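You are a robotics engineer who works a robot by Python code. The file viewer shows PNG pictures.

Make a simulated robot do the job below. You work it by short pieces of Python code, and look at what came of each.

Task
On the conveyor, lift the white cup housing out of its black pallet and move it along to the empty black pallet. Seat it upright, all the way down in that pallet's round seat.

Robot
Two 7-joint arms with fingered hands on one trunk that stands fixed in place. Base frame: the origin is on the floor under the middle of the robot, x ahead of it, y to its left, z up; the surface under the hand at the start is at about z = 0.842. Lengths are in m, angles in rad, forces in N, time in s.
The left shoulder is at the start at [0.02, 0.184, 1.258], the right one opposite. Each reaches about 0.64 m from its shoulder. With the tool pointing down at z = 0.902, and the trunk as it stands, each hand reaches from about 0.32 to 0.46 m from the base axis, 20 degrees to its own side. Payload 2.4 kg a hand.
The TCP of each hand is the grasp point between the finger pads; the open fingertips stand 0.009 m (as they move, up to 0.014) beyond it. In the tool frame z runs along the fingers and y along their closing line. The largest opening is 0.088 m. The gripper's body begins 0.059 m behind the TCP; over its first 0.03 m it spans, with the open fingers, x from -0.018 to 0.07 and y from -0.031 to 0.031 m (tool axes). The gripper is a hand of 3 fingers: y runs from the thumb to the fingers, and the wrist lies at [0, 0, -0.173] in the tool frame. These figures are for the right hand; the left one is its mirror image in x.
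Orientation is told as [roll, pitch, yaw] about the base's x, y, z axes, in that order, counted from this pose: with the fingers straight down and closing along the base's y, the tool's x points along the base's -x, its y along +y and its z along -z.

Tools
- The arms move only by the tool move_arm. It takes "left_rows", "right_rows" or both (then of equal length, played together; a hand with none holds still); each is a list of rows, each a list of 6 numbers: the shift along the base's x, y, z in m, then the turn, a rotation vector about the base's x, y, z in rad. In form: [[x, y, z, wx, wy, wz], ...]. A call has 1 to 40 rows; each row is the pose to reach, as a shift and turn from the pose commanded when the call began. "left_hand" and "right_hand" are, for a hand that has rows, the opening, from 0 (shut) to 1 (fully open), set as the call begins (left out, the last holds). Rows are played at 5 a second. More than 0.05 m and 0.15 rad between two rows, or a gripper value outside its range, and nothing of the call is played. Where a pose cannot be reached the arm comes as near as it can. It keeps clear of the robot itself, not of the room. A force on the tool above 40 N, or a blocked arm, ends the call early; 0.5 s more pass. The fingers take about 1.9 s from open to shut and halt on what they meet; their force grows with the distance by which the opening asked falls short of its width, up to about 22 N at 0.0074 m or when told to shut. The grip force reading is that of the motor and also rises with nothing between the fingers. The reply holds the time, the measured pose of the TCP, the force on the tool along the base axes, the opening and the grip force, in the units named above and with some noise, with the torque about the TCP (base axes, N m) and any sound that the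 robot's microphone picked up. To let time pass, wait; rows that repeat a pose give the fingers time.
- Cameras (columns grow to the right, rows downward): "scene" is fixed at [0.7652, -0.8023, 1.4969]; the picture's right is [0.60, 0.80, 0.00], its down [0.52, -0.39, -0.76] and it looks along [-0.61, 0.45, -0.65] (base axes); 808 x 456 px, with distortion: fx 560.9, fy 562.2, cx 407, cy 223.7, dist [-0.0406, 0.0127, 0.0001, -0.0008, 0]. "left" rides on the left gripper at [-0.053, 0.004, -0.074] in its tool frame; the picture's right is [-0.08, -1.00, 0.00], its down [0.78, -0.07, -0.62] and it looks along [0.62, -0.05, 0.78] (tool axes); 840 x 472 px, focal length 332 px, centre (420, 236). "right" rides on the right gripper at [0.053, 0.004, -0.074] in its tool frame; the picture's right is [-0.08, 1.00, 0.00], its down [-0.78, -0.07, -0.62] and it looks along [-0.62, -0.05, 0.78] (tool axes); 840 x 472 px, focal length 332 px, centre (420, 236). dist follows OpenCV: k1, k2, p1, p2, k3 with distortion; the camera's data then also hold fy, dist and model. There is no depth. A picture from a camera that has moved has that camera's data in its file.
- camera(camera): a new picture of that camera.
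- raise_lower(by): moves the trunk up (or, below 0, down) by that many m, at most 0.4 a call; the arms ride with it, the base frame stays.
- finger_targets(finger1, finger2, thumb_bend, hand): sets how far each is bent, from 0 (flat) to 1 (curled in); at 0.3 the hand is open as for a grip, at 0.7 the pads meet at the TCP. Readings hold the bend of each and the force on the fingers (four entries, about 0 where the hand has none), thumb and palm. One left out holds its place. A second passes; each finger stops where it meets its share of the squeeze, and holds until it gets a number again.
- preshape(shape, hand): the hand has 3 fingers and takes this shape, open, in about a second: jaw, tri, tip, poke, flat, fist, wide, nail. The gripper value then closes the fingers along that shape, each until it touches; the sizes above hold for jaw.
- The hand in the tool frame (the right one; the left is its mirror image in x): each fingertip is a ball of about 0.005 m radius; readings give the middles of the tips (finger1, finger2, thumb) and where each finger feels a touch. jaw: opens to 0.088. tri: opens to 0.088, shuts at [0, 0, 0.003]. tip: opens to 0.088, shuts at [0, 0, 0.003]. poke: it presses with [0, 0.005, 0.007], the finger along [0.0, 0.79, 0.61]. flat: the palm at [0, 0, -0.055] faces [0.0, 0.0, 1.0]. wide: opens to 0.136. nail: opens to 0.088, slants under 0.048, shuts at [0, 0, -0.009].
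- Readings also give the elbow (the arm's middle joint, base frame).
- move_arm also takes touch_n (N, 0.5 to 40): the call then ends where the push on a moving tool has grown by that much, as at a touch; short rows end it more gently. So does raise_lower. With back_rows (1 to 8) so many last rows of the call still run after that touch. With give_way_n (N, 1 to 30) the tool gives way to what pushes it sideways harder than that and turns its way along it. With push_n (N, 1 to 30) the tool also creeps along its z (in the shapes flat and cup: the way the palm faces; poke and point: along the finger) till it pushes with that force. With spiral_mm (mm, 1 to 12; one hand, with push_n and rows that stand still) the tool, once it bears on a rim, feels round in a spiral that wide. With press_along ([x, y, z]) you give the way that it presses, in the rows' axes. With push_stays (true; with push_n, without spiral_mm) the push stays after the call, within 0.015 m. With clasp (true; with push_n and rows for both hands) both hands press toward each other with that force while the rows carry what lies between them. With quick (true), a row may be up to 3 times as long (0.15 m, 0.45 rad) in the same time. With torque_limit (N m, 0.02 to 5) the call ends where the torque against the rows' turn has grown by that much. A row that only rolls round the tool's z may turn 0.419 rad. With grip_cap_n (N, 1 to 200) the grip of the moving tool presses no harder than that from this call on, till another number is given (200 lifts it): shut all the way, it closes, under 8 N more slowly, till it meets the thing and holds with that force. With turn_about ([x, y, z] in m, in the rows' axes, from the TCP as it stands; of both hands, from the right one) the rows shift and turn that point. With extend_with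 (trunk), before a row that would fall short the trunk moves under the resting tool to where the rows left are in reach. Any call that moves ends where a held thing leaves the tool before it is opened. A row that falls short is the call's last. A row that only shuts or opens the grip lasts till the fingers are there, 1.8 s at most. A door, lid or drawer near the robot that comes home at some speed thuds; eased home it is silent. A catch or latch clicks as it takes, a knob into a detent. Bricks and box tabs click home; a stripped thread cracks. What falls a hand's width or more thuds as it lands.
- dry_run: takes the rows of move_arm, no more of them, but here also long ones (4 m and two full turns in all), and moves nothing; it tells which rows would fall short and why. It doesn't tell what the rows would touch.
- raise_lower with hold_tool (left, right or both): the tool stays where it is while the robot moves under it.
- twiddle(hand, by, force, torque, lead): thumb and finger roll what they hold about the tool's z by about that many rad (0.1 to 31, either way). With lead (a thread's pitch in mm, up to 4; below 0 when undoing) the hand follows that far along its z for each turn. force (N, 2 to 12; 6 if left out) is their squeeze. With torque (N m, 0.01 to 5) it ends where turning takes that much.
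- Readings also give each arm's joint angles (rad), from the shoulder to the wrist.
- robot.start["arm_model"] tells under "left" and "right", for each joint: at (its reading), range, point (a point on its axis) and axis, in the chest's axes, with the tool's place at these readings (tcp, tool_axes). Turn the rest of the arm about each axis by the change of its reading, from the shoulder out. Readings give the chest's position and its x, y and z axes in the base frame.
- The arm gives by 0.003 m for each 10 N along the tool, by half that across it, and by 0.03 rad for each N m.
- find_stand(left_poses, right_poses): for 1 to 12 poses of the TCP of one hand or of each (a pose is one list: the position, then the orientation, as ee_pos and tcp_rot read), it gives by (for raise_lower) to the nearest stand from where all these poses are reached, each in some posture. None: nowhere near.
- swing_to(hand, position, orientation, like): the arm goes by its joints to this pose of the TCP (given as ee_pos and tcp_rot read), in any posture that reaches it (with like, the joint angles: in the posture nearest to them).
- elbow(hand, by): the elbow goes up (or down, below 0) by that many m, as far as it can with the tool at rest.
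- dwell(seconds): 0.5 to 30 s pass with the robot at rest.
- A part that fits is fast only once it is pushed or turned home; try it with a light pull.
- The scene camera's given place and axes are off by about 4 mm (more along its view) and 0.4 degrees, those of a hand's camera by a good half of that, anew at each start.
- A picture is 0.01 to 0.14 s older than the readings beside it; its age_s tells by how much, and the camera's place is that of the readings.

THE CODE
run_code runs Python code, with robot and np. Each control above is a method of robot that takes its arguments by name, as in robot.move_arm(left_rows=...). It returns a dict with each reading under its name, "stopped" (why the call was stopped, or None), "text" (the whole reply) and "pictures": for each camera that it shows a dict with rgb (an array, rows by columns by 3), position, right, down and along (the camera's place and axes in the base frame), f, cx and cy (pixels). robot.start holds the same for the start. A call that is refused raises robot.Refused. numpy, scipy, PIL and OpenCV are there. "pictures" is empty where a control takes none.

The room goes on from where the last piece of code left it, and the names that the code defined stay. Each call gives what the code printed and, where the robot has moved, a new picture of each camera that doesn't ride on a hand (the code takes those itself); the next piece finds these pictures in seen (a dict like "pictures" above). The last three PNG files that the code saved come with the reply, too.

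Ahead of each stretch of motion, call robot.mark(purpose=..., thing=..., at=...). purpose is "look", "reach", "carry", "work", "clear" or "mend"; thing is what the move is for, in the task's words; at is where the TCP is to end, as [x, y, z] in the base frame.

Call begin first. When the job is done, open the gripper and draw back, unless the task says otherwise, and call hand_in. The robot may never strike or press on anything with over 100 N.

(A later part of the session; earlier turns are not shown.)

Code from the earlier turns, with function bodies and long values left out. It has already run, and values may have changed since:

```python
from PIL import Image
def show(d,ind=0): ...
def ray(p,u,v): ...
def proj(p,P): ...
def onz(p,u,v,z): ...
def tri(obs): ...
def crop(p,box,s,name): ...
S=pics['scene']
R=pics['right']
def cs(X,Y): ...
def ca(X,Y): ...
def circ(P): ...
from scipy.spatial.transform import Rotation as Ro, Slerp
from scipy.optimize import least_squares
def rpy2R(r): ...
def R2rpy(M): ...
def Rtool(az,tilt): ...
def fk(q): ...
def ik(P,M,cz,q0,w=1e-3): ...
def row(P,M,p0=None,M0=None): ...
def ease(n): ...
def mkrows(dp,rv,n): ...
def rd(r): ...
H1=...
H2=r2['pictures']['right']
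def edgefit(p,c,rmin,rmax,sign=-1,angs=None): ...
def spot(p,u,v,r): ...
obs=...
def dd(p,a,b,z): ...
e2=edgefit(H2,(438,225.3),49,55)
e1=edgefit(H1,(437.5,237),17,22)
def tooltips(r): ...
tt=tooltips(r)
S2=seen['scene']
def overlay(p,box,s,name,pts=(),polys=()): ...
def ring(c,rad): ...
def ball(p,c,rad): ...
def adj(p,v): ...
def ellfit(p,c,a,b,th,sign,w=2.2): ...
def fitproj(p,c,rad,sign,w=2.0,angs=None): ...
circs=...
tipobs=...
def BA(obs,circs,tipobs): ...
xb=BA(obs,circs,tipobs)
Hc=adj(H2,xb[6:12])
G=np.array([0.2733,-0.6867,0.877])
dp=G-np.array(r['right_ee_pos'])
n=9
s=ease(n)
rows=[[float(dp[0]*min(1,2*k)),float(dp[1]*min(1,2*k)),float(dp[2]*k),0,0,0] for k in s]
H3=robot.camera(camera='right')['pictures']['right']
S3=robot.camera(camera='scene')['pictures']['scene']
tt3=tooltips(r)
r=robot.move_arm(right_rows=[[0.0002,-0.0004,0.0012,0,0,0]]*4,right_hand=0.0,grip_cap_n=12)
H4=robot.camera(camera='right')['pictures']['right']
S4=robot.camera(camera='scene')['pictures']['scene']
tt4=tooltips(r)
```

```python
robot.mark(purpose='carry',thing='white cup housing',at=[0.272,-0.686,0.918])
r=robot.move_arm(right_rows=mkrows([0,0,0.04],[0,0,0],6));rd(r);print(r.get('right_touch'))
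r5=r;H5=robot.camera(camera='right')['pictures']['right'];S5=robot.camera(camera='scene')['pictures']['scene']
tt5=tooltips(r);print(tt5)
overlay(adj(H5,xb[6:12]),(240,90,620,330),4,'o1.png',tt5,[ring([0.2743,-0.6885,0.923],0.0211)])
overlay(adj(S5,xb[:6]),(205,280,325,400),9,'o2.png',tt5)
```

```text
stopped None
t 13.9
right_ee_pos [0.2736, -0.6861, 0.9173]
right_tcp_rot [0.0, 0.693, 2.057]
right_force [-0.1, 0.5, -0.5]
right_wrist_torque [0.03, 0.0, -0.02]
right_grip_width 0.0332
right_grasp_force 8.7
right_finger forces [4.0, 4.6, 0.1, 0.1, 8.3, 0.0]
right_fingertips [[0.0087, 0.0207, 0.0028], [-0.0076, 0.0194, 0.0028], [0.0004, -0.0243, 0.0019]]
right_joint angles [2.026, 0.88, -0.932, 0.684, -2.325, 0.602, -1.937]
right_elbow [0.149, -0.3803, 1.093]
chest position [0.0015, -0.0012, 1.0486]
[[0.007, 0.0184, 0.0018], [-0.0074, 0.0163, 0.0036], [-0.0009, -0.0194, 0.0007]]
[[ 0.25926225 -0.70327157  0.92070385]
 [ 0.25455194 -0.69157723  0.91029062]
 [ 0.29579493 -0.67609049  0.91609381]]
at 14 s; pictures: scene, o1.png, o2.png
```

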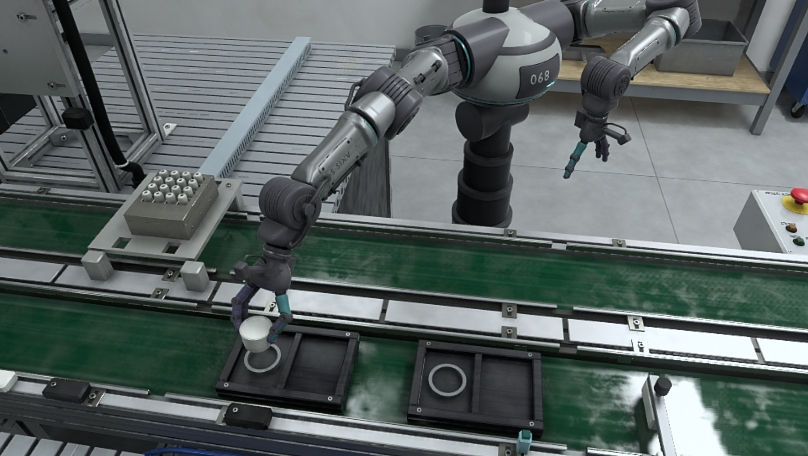

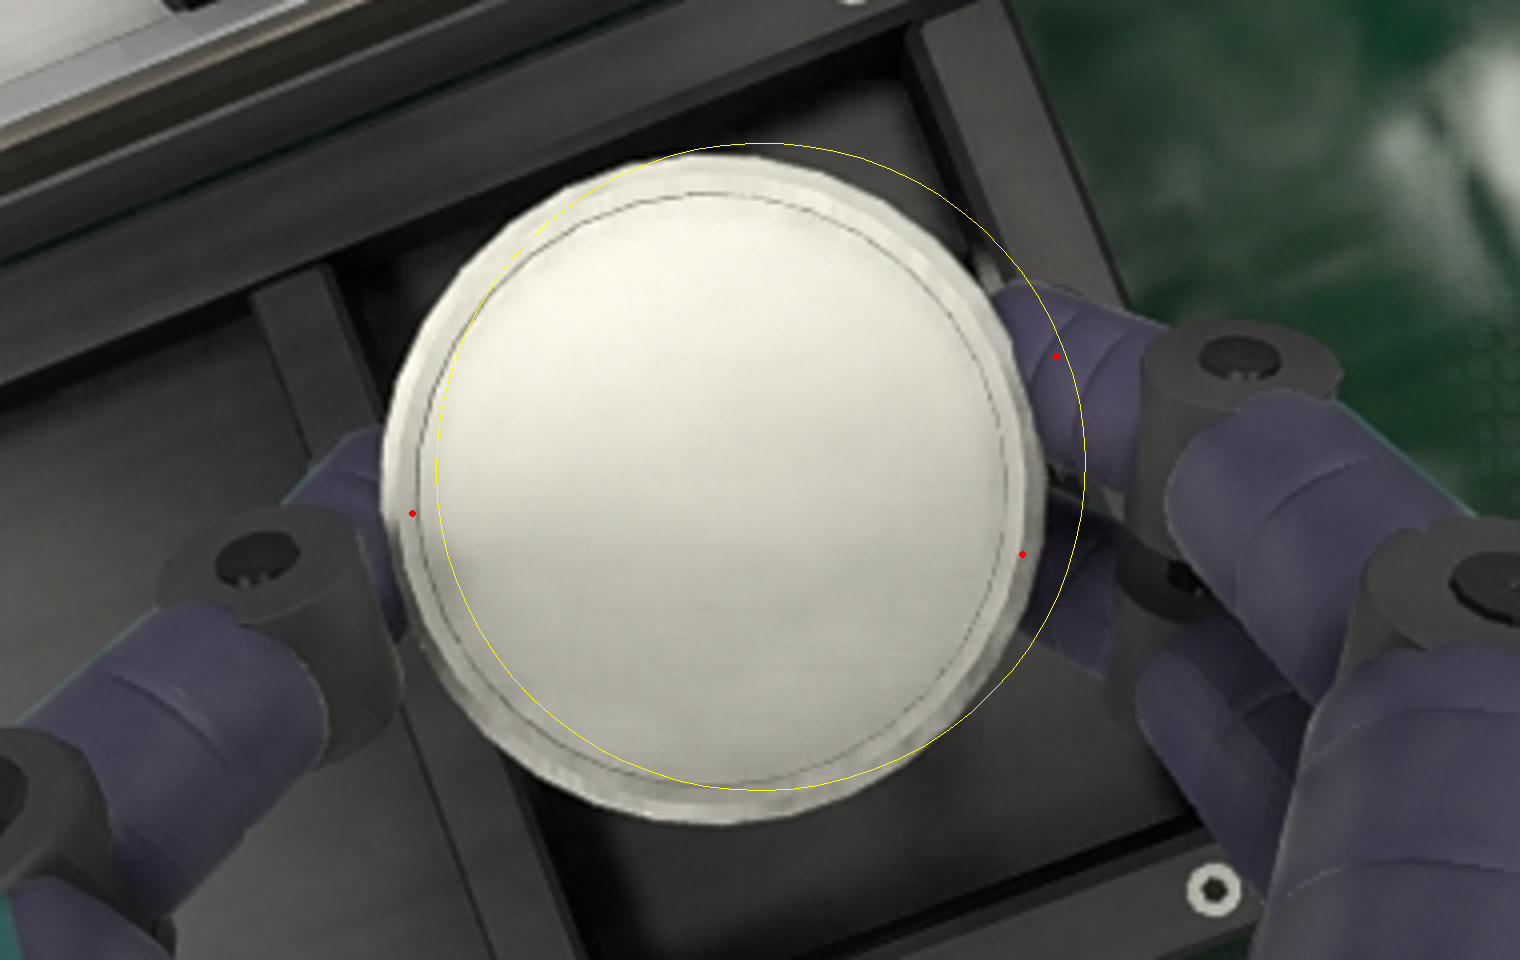

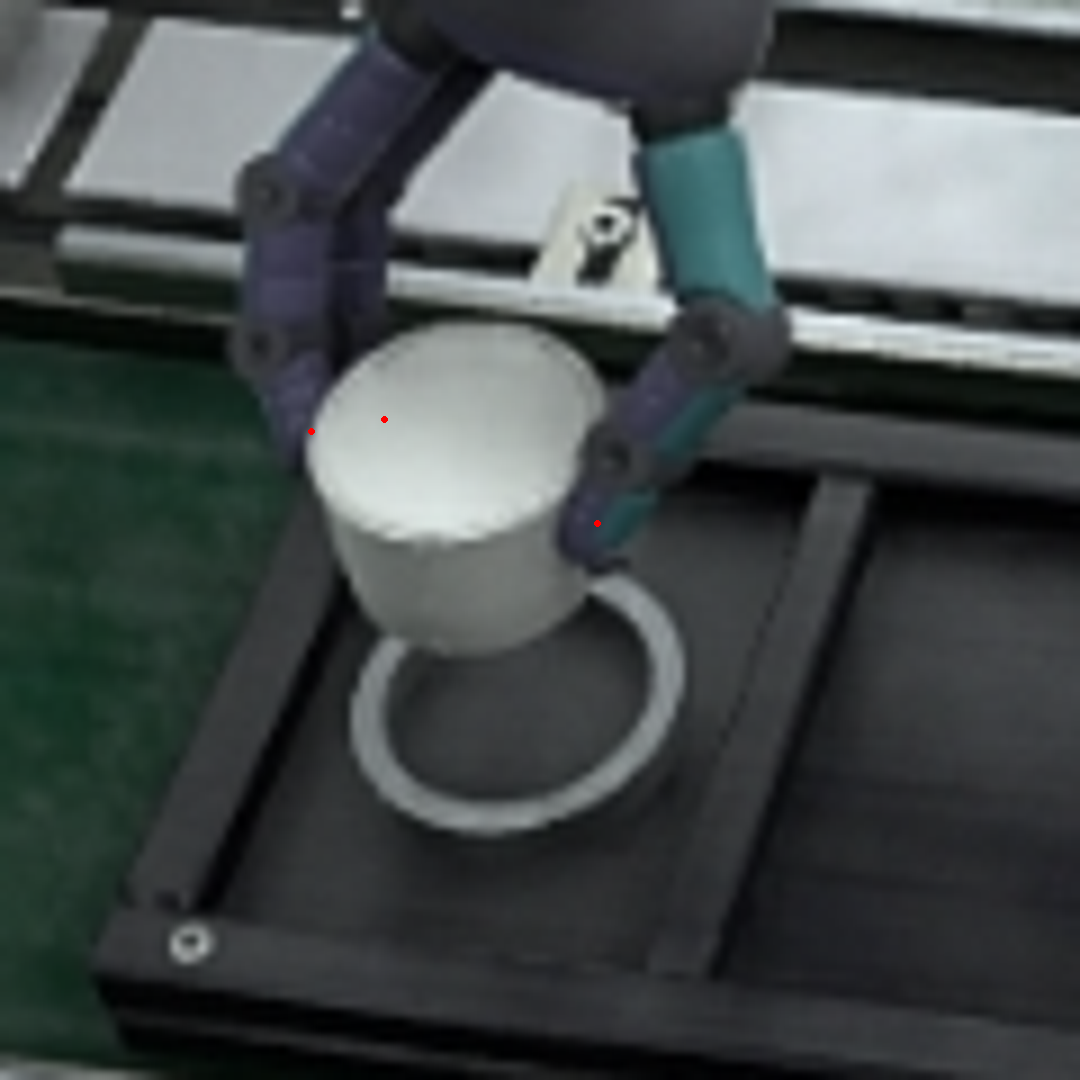

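```python
def axes(n):
    n=n/np.linalg.norm(n);u=np.cross([0,1,0],n);u/=np.linalg.norm(u);return u,np.cross(n,u),n
def ring3(c,n,rad,a=None):
    u,v,_=axes(np.array(n,float));a=np.linspace(0,2*np.pi,73) if a is None else a
    return np.array(c)+rad*(np.outer(np.cos(a),u)+np.outer(np.sin(a),v))
def radres(p,E,c,n,rad):
    out=[]
    for e in E:
        o,dv=ray(p,*e);P=o+dv*((c-o)@n)/(dv@n);out.append(np.linalg.norm(P-c)-rad)
    return np.array(out)
def innerline(p,c,rmin,rmax):
    from scipy.ndimage import map_coordinates,gaussian_filter1d
    g=p['rgb'].astype(float).mean(2);out=[];rs=np.arange(rmin,rmax,0.1)
    for a in np.linspace(0,2*np.pi,72,endpoint=False):
        u=c[0]+rs*np.cos(a);v=c[1]+rs*np.sin(a)
        pr=map_coordinates(g,[v-.5,u-.5],order=3);dg=gaussian_filter1d(pr,5)-gaussian_filter1d(pr,16);i=np.argmin(dg);out.append((u[i],v[i]))
    return np.array(out)
def fitplane(p,E,rad,c0):
    def f(x):
        n=np.array([x[3],x[4],1.]);n/=np.linalg.norm(n);return radres(p,E,x[:3],n,rad)/1e-4
    s=least_squares(f,np.r_[c0,0,0],loss='soft_l1',x_scale=[1e-3]*3+[.02]*2);return s.x.round(4),np.std(s.fun).round(2)
for H,c,z in ((H3,(240+730/4,90+466/4),.883),(H4,(240+708/4,90+470/4),.883),(H5,(240+713/4,90+488/4),.923)):
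    E=innerline(H,c,69,77);h=adj(H,xb[6:12]);print(circ([onz(h,*e,z) for e in E]),fitplane(h,E,0.019,[0.274,-0.688,z]))
crop(S5,(225,305,295,385),14,'a.png');crop(S3,(225,305,295,385),14,'b.png')
```

```text
(array([ 0.2738, -0.6881]), np.float64(0.0187), np.float64(4e-05)) (array([ 0.2739, -0.6882,  0.8817, -0.0045, -0.0088]), np.float64(0.42))
(array([ 0.2758, -0.6879]), np.float64(0.0189), np.float64(0.00024)) (array([ 0.276 , -0.6879,  0.8823, -0.004 ,  0.0191]), np.float64(2.54))
(array([ 0.2766, -0.6858]), np.float64(0.0192), np.float64(7e-05)) (array([ 0.2764, -0.6854,  0.924 , -0.0167,  0.0802]), np.float64(0.46))
at 14 s; pictures: a.png, b.png
```

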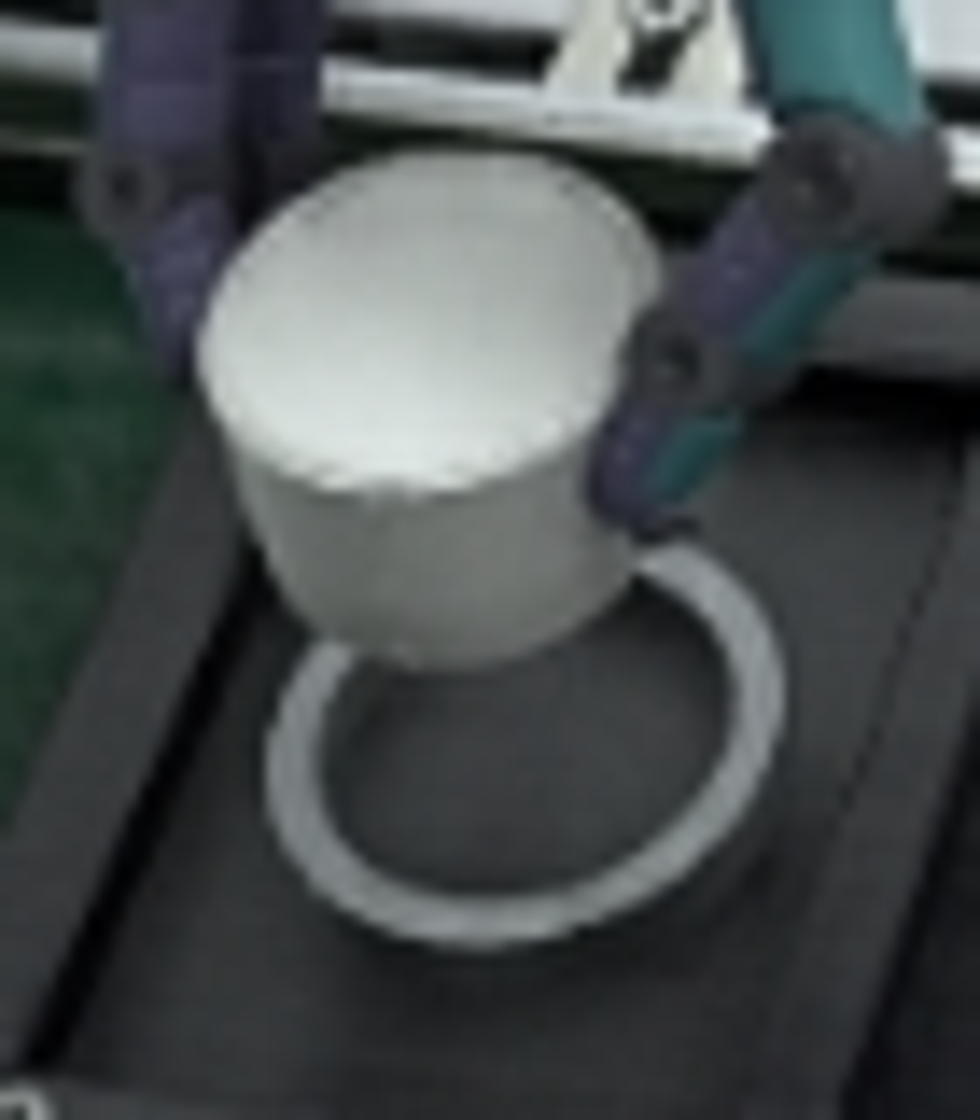

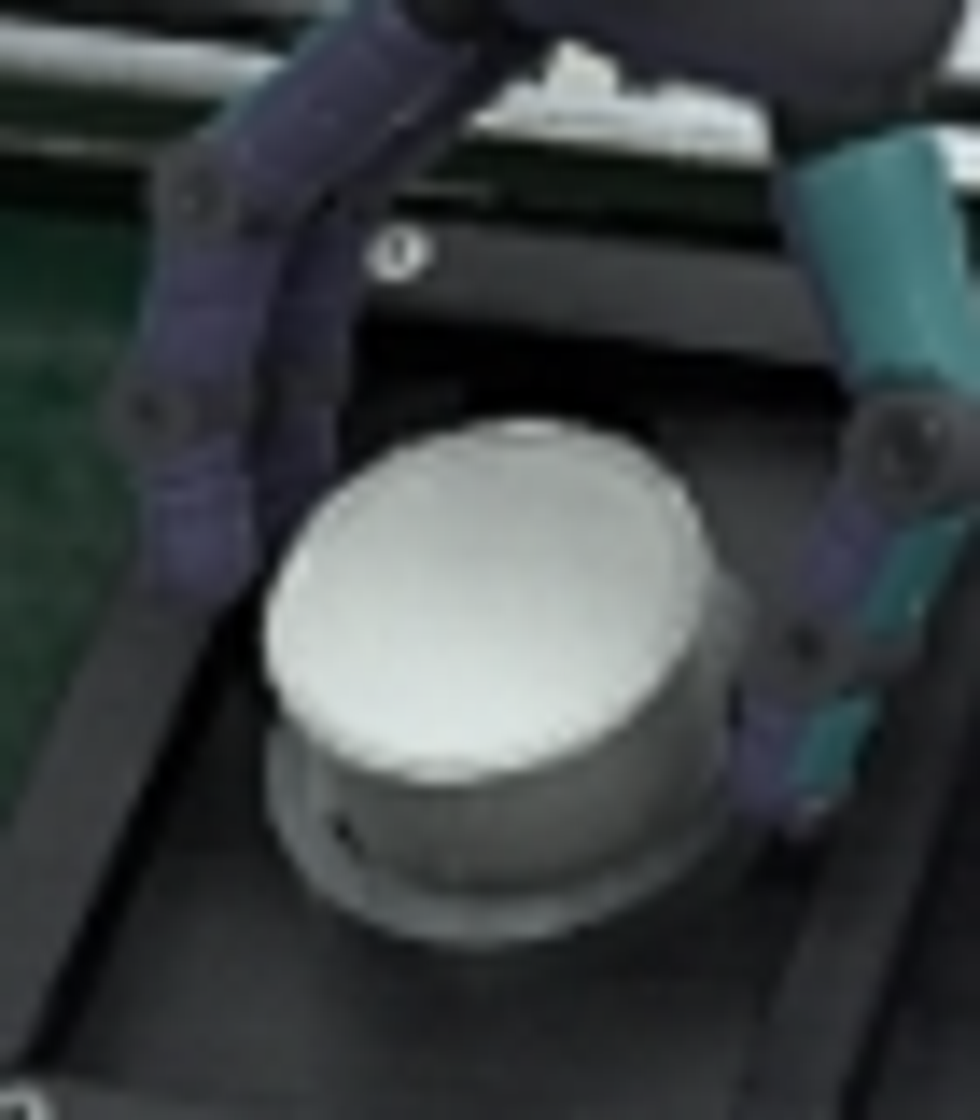

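```python
from scipy.ndimage import map_coordinates,gaussian_filter1d
def edges3(p,c,n,rad,sign,w,a):
    g=p['rgb'].astype(float).mean(2);out=[];c0=proj(p,c)[0]
    for e in proj(p,ring3(c,n,rad,a)):
        nn=(e-c0)/np.linalg.norm(e-c0);s=np.arange(-w,w,0.05);uv=e+np.outer(s,nn)
        pr=map_coordinates(g,[uv[:,1]-.5,uv[:,0]-.5],order=3);gr=np.gradient(gaussian_filter1d(pr,8))
        i=np.argmax(gr*sign if sign else abs(gr));out.append(uv[i])
    return np.array(out)
def cuppose(H,Sx,c0,n0=(0,0,1),verbose=True):
    h=adj(H,xb[6:12]);s=adj(Sx,xb[:6]);c=np.array(c0,float);n=np.array(n0,float)
    a=np.linspace(0,2*np.pi,72,endpoint=False)
    for it in range(3):
        uv=proj(h,c)[0];rp=np.mean(np.linalg.norm(proj(h,ring3(c,n,0.0187))-uv,axis=1))
        Ei=innerline(H,uv,rp-4,rp+4);Eo=edges3(h,c,n,0.0209,-1,3,a);Es=edges3(s,c,n,0.0211,-1,1.8,a)
        def f(x):
            nn=np.array([x[3],x[4],1.]);nn/=np.linalg.norm(nn)
            return np.r_[radres(h,Ei,x[:3],nn,0.01875)/1e-4,radres(h,Eo,x[:3],nn,x[5])/1.5e-4,radres(s,Es,x[:3]+x[6:9],nn,x[9])/4e-4,x[6:9]/1e-3]
        q=least_squares(f,np.r_[c,n[0]/n[2],n[1]/n[2],0.0209,0,0,0,0.0211],loss='cauchy',x_scale=[1e-3]*3+[.02]*2+[1e-3]*5)
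        c=q.x[:3];n=np.array([q.x[3],q.x[4],1.]);n/=np.linalg.norm(n)
    if verbose: print('c',c.round(4),'n',n.round(3),'ro',q.x[5].round(4),'scene off',q.x[6:9].round(4),q.x[9].round(4),'cost',round(q.cost,1))
    return c,n,q.x[6:9]
c3,n3,o3=cuppose(H3,S3,[0.2738,-0.6881,0.883])
c5,n5,o5=cuppose(H5,S5,[0.2764,-0.6855,0.925],[-0.02,0.08,1])
s5=adj(S5,xb[:6])
Eb=[(225+x/14,305+y/14) for x,y in [(283,612),(310,635),(355,655),(400,668),(450,671),(500,662),(550,640),(600,606),(635,572)]]
q=least_squares(lambda x:radres(s5,Eb,c5+o5-n5*x[0],n5,x[1]),[0.025,0.018]);print(q.x,q.fun.round(4))
overlay(s5,(225,305,295,385),14,'a.png',[],[ring3(c5+o5,n5,0.0211),ring3(c5+o5-n5*q.x[0],n5,q.x[1])])
```

```text
c [ 0.2739 -0.6881  0.8829] n [ 0.012 -0.014  1.   ] ro 0.0212 scene off [ 0.0002 -0.0004 -0.0002] 0.0212 cost 23.4
c [ 0.2763 -0.6854  0.9251] n [-0.008  0.061  0.998] ro 0.0212 scene off [-0.0005 -0.0013  0.0003] 0.0211 cost 43.1
[0.02633416 0.0197307 ] [ 0.0003  0.0002  0.      0.0003  0.0005  0.0003 -0.0003 -0.0007 -0.0007]
at 14 s; pictures: a.png
```

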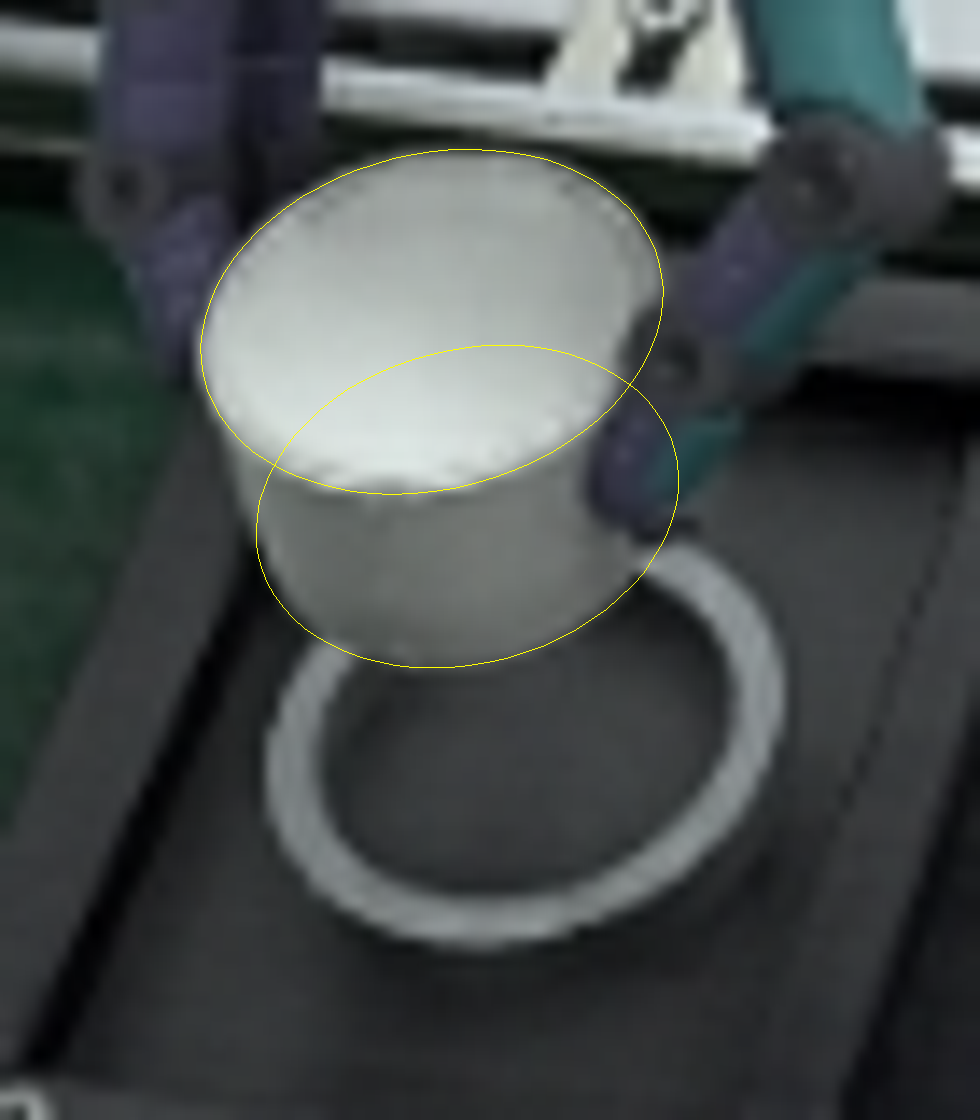

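```python
nc=n5-np.array([0.008,-0.012,0]);nc/=np.linalg.norm(nc)
rv=np.cross(nc,[0,0,1.]);b5=c5-0.027*nc
T5=np.array(r5['right_ee_pos'])
bt=np.array([0.4553,-0.5073,0.8724])
Tt=bt+Ro.from_rotvec(rv).apply(T5-b5);dp=Tt-T5;print(rv,b5,Tt)
rows=[[float(dp[0]*s),float(dp[1]*s),float(dp[2]*k**3*(4-3*k)*s),*map(float,rv*s)] for s,k in zip(ease(16),np.arange(1,17)/16)]
print(np.round(rows,4)[:,:3])
dr=robot.dry_run(right_rows=rows);print(dr['text'])
if 'every row is in reach' in dr['text']:
    robot.mark(purpose='carry',thing='white cup housing',at=Tt.tolist())
    r=robot.move_arm(right_rows=rows);rd(r);print(r.get('right_touch'))
    r6=r;H6=robot.camera(camera='right')['pictures']['right'];S6=robot.camera(camera='scene')['pictures']['scene']
    Image.fromarray(H6['rgb']).resize((1680,944),Image.BICUBIC).save('h6.png')
    crop(S6,(410,330,490,410),13,'a.png')
```

```text
[ 0.07343058  0.01621972 -0.        ] [ 0.27675283 -0.68740101  0.89819969] [ 0.45245787 -0.5074056   0.89159286]
[[ 0.0017  0.0017 -0.    ]
 [ 0.0068  0.0068 -0.    ]
 [ 0.0151  0.0151 -0.    ]
 [ 0.0262  0.0262 -0.0002]
 [ 0.0397  0.0397 -0.0005]
 [ 0.0552  0.0552 -0.0012]
 [ 0.072   0.0719 -0.0023]
 [ 0.0894  0.0893 -0.004 ]
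 [ 0.1069  0.1068 -0.0063]
 [ 0.1237  0.1235 -0.0092]
 [ 0.1391  0.139  -0.0126]
 [ 0.1527  0.1525 -0.0162]
 [ 0.1638  0.1636 -0.0197]
 [ 0.1721  0.1719 -0.0228]
 [ 0.1771  0.177  -0.0249]
 [ 0.1789  0.1787 -0.0257]]
every row is in reach
right fingertips at the last pose, as now bent (base frame): [[0.438, -0.524, 0.894], [0.433, -0.512, 0.885], [0.474, -0.497, 0.892]]
stopped None
t 17.5
right_ee_pos [0.4535, -0.5071, 0.892]
right_tcp_rot [-0.026, 0.627, 2.046]
right_force [-0.6, 0.4, 0.3]
right_wrist_torque [0.02, 0.0, -0.02]
right_grip_width 0.0331
right_grasp_force 8.4
right_finger forces [4.0, 4.6, 0.1, 0.0, 8.0, 0.0]
right_fingertips [[0.0076, 0.0209, 0.0032], [-0.0076, 0.0194, 0.0028], [0.0004, -0.0243, 0.0019]]
right_joint angles [1.73, 0.26, -1.038, 0.716, -2.283, 0.719, -1.258]
right_elbow [0.2447, -0.2668, 1.0734]
chest position [0.0015, -0.0012, 1.0486]
[[0.0078, 0.0175, 0.0027], [-0.0067, 0.0164, 0.0035], [-0.0011, -0.0195, 0.0014]]
at 18 s; pictures: scene, h6.png, a.png
```

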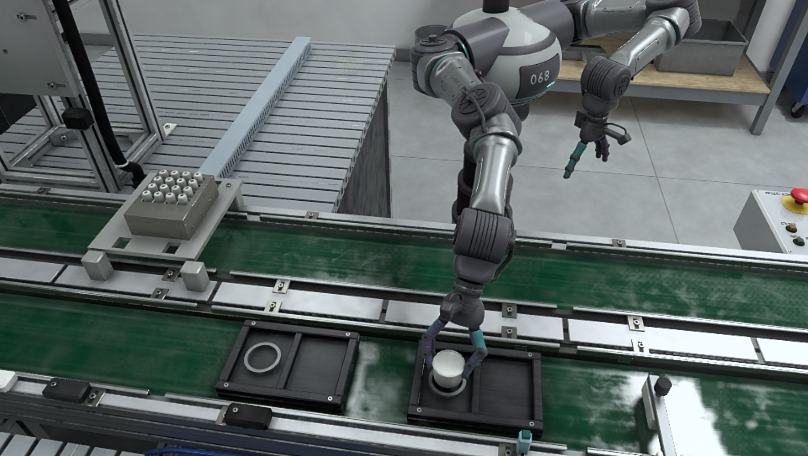

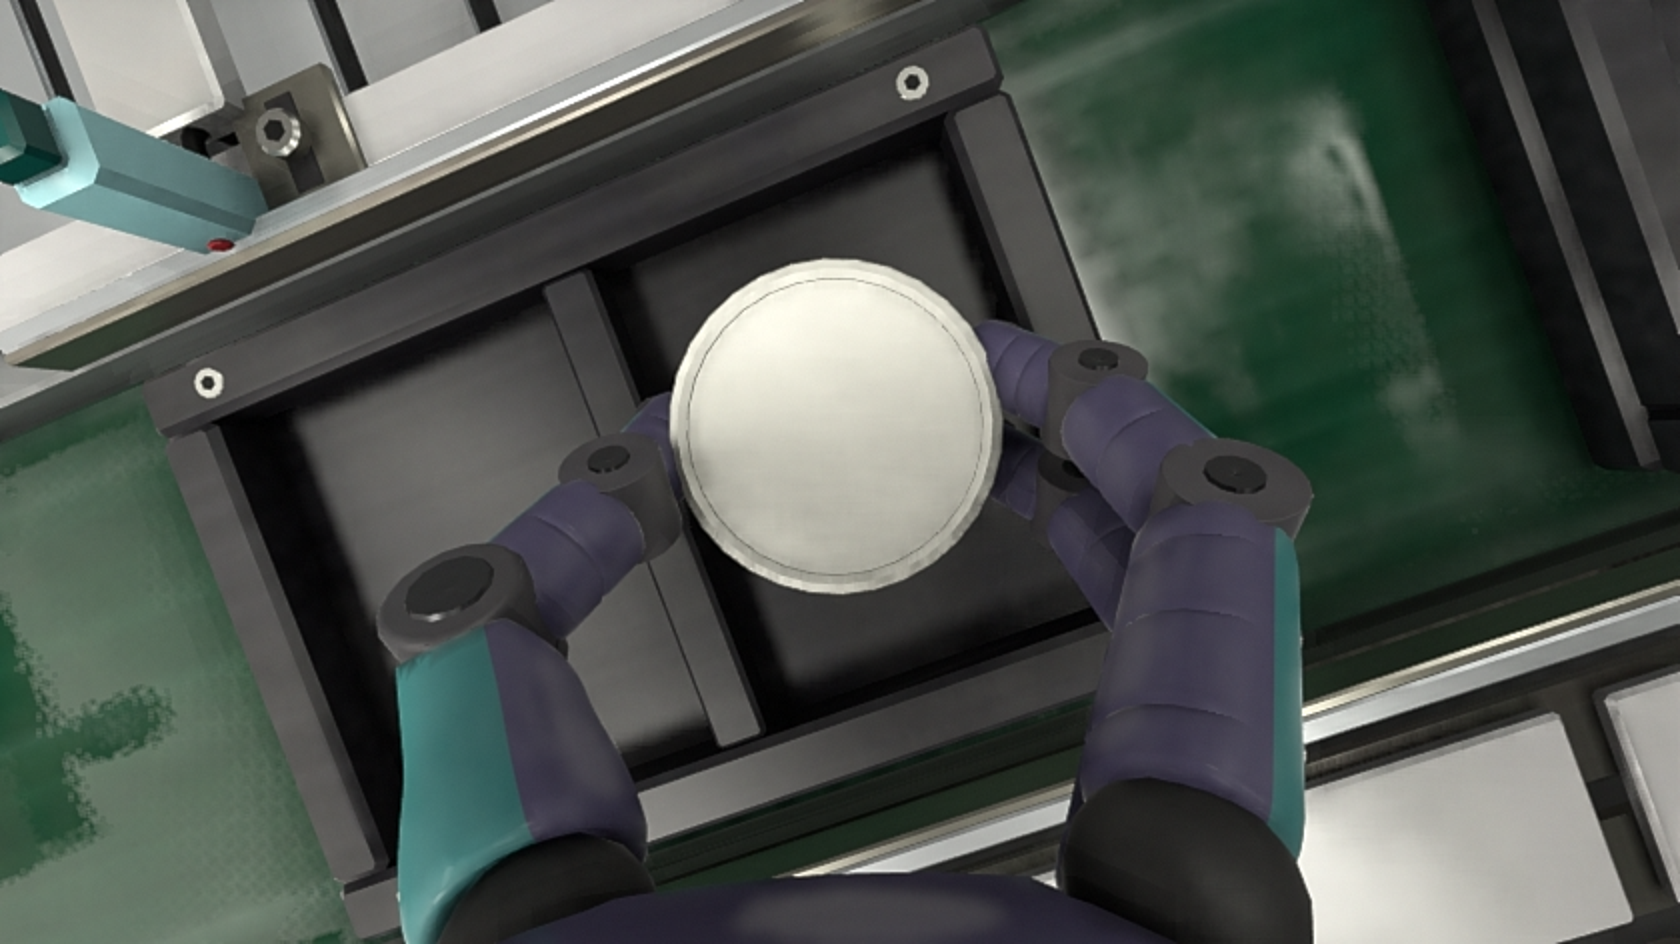

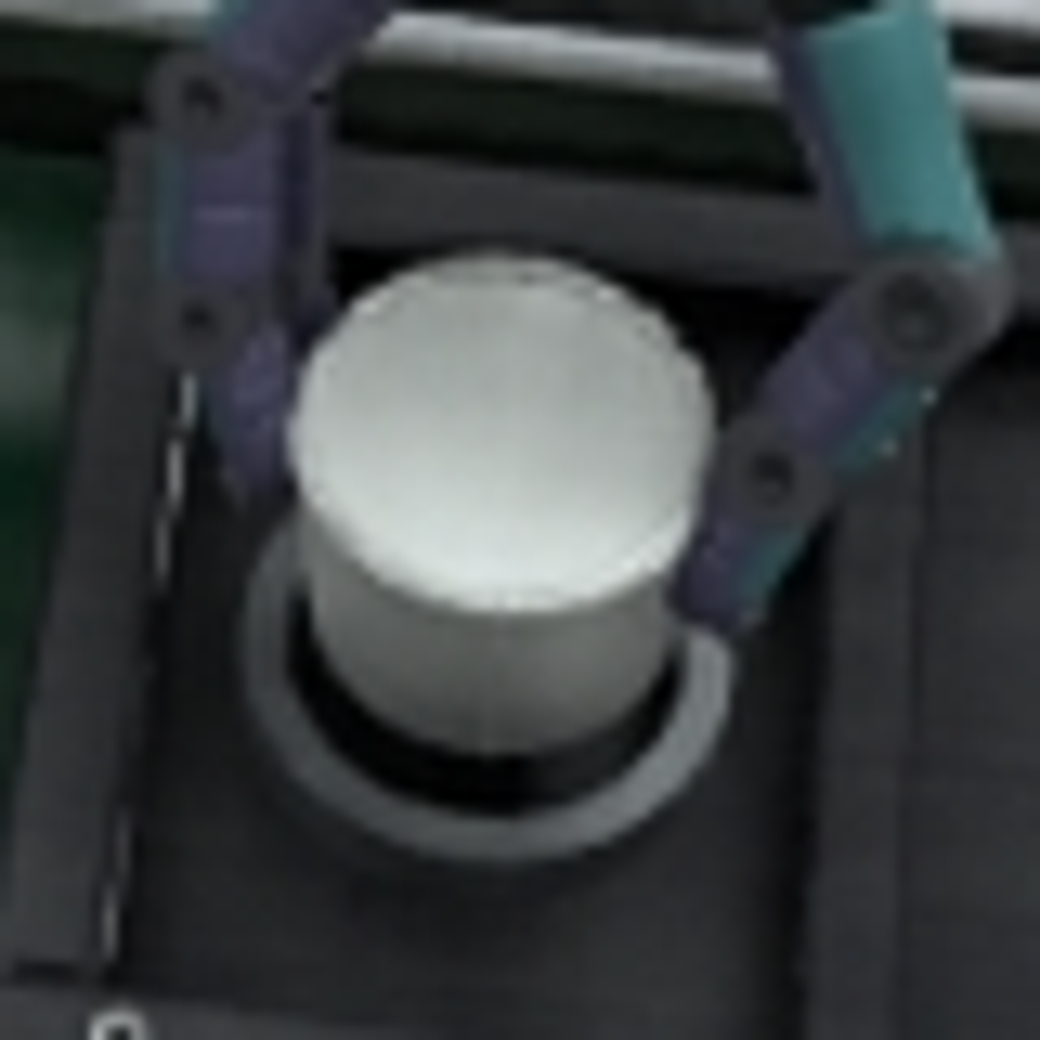

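```python
c6,n6,o6=cuppose(H6,S6,[0.456,-0.507,0.8995])
h6=adj(H6,xb[6:12]);s6=adj(S6,xb[:6])
SW=onz(h6,*spot(H6,456,41.5,11),0.866);SE=onz(h6,*spot(H6,104.3,191.5,11),0.866);print(SW,SE,np.linalg.norm(SW-SE))
def ringfrom(SW,SE,rel):
    e=(SE-SW)[:2];e/=np.linalg.norm(e);return SW[:2]+rel[0]*e+rel[1]*np.array([-e[1],e[0]])
def relof(SW,SE,c):
    e=(SE-SW)[:2];e/=np.linalg.norm(e);return np.array([(c-SW[:2])@e,(c-SW[:2])@[-e[1],e[0]]])
# same relation, from the scene picture alone, for both pallets
s0=adj(S,xb[:6]);s6=adj(S6,xb[:6])
for nm,c0,p in (('p1',[0.2743,-0.6885,0.8624],S6),('p2',[0.4556,-0.5076,0.8624],S)):
    q=adj(p,xb[:6]);E=edges3(q,np.array(c0),[0,0,1],0.0252,-1,1.8,np.linspace(0,6.28,60));cc=circ([onz(q,*e,0.8624) for e in E])
    rel=relof(onz(q,*obs[nm+'SW'][0][1:],0.866),onz(q,*obs[nm+'SE'][0][1:],0.866),cc[0]);print(nm,cc,rel.round(4),'->',ringfrom(SW,SE,rel).round(4))
h2=adj(H2,xb[6:12]);cc=circ([onz(h2,*e,0.883) for e in e2])[0]
rel=relof(onz(h2,*obs['p1SW'][2][1:],0.866),onz(h2,*obs['p1SE'][3][1:],0.866),cc);print('cup in p1 by hand cam',rel.round(4),ringfrom(SW,SE,rel).round(4))
nn=n6-np.array([0.008,-0.012,0]);print('bottom',(c6-0.027*nn).round(4))
overlay(s6,(410,330,490,410),13,'a.png',[],[ring3(c6+o6,n6,0.0211),ring3(c6+o6-nn*0.027,nn,0.0185),ring([0.4556,-0.5076,0.8624],0.0202),ring([0.4556,-0.5076,0.8624],0.0252)])
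```

```text
c [ 0.4552 -0.5078  0.9037] n [ 0.019 -0.088  0.996] ro 0.0206 scene off [ 0.0018 -0.0012 -0.0006] 0.0205 cost 171.5
[ 0.46820383 -0.56701471  0.866     ] [ 0.56800571 -0.46739355  0.866     ] 0.14101344196807142
p1 (array([ 0.2747, -0.6886]), np.float64(0.0251), np.float64(0.00018)) [0.0312 0.052 ] -> [ 0.4535 -0.5082]
p2 (array([ 0.4555, -0.5076]), np.float64(0.0252), np.float64(0.00014)) [0.0312 0.0519] -> [ 0.4537 -0.5082]
cup in p1 by hand cam [0.0309 0.0521] [ 0.4533 -0.5083]
bottom [ 0.4549 -0.5057  0.8768]
at 18 s; pictures: a.png
```

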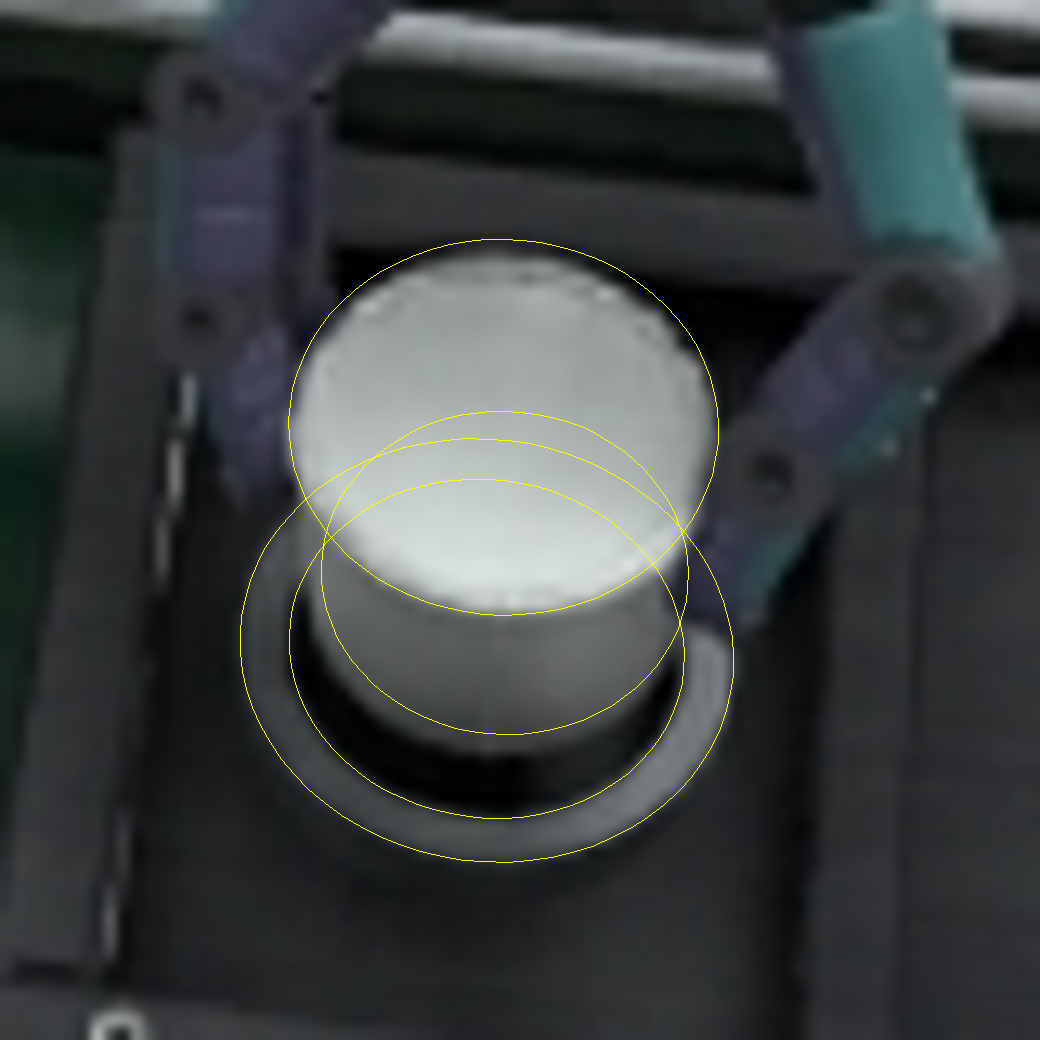

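```python
c0=onz(h6,835.5/2,426.5/2,0.8998)
c6,n6,o6=cuppose(H6,S6,c0)
nn=n6-np.array([0.008,-0.012,0]);print('bottom',(c6-0.027*nn).round(4))
E=innerline(H6,(835.5/2,426.5/2),70,78);print(fitplane(h6,E,0.01875,c0))
overlay(s6,(410,330,490,410),13,'a.png',[],[ring3(c6+o6,n6,0.0211),ring3(c6+o6-nn*0.027,nn,0.0185),ring([0.4556,-0.5076,0.8624],0.0202),ring([0.4556,-0.5076,0.8624],0.0252)])
overlay(h6,(320,115,520,315),5,'b.png',[],[ring3(c6,n6,0.0212)])
```

```text
c [ 0.4539 -0.5082  0.8988] n [-0.003 -0.003  1.   ] ro 0.0212 scene off [0.0014 0.0007 0.    ] 0.0211 cost 34.0
bottom [ 0.4542 -0.5085  0.8718]
(array([ 0.4539, -0.5081,  0.8988, -0.002 ,  0.0181]), np.float64(0.46))
at 18 s; pictures: a.png, b.png
```

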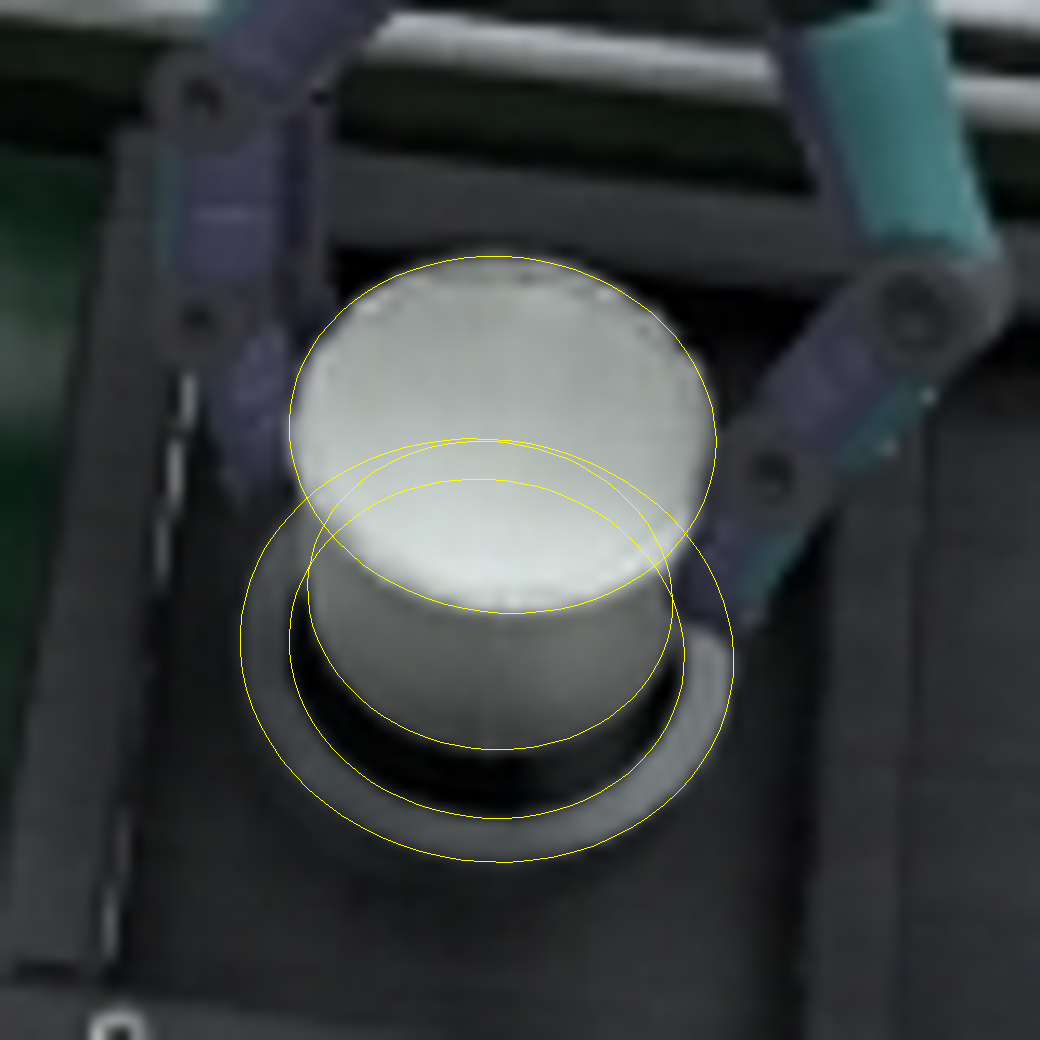

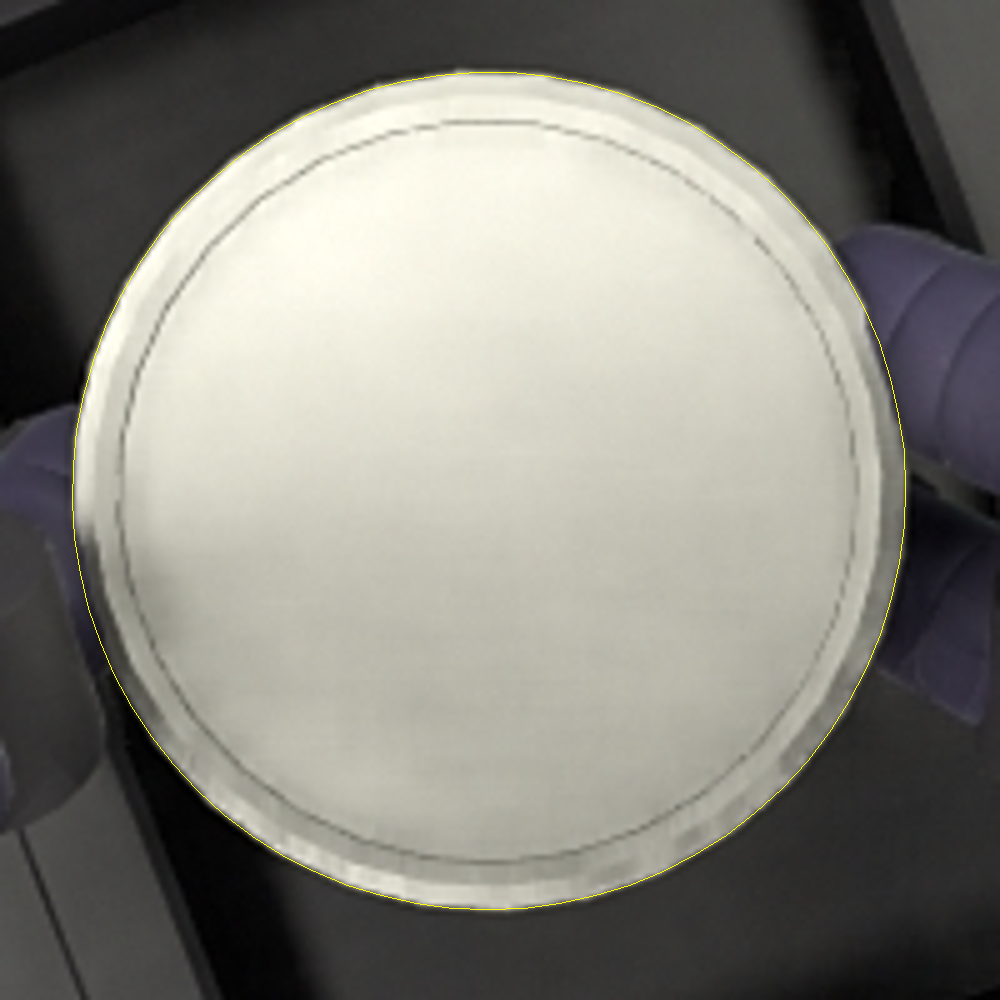

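```python
zs=[-0.003,-0.006,-0.009,-0.0115,-0.0135,-0.015,-0.016,-0.017,-0.018,-0.019]
rows=[[-0.0004,0.0002,z,0,0,0] for z in zs]
robot.mark(purpose='carry',thing='white cup housing',at=[0.453,-0.507,0.876])
r=robot.move_arm(right_rows=rows,touch_n=3);rd(r);print(r.get('right_touch'));print([l for l in r['text'].split('\n') if 'sound' in l or 'mean' in l])
r7=r;H7=robot.camera(camera='right')['pictures']['right'];S7=robot.camera(camera='scene')['pictures']['scene']
h7=adj(H7,xb[6:12]);s7=adj(S7,xb[:6])
dz=r7['right_ee_pos'][2]-r6['right_ee_pos'][2]
c7,n7,o7=cuppose(H7,S7,onz(h7,835.5/2,426.5/2,0.8988+dz))
overlay(s7,(410,330,490,410),13,'a.png',[],[ring([0.4556,-0.5076,0.883],0.0211),ring([0.4556,-0.5076,0.8624],0.0252)])
overlay(h7,(240,90,620,330),4,'b.png',[],[ring3(c7,n7,0.0212)])
```

```text
stopped stopped in row 10 (right hand): the force on the tool changed by as much as was asked; the commanded pose now lies on the row's line, as far along as the tool got
t 20.0
right_ee_pos [0.4528, -0.5062, 0.876]
right_tcp_rot [-0.024, 0.628, 2.046]
right_force [-0.5, -0.1, 1.4]
right_wrist_torque [-0.01, 0.03, -0.06]
right_grip_width 0.0331
right_grasp_force 10.2
right_finger forces [4.9, 5.5, 0.0, 0.0, 9.3, 0.0]
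right_fingertips [[0.0076, 0.0209, 0.0032], [-0.0076, 0.0194, 0.0028], [0.0, -0.0225, 0.0025]]
right_joint angles [1.695, 0.26, -1.023, 0.724, -2.265, 0.682, -1.264]
right_elbow [0.2435, -0.2653, 1.0647]
chest position [0.0014, -0.0011, 1.0486]
[[0.0071, 0.0169, 0.002], [-0.0061, 0.018, 0.0048], [-0.0015, -0.0192, 0.0006]]
[]
c [ 0.4538 -0.5078  0.883 ] n [ 0.019 -0.016  1.   ] ro 0.0212 scene off [0.0003 0.0007 0.0001] 0.021 cost 39.2
at 20 s; pictures: scene, a.png, b.png
```

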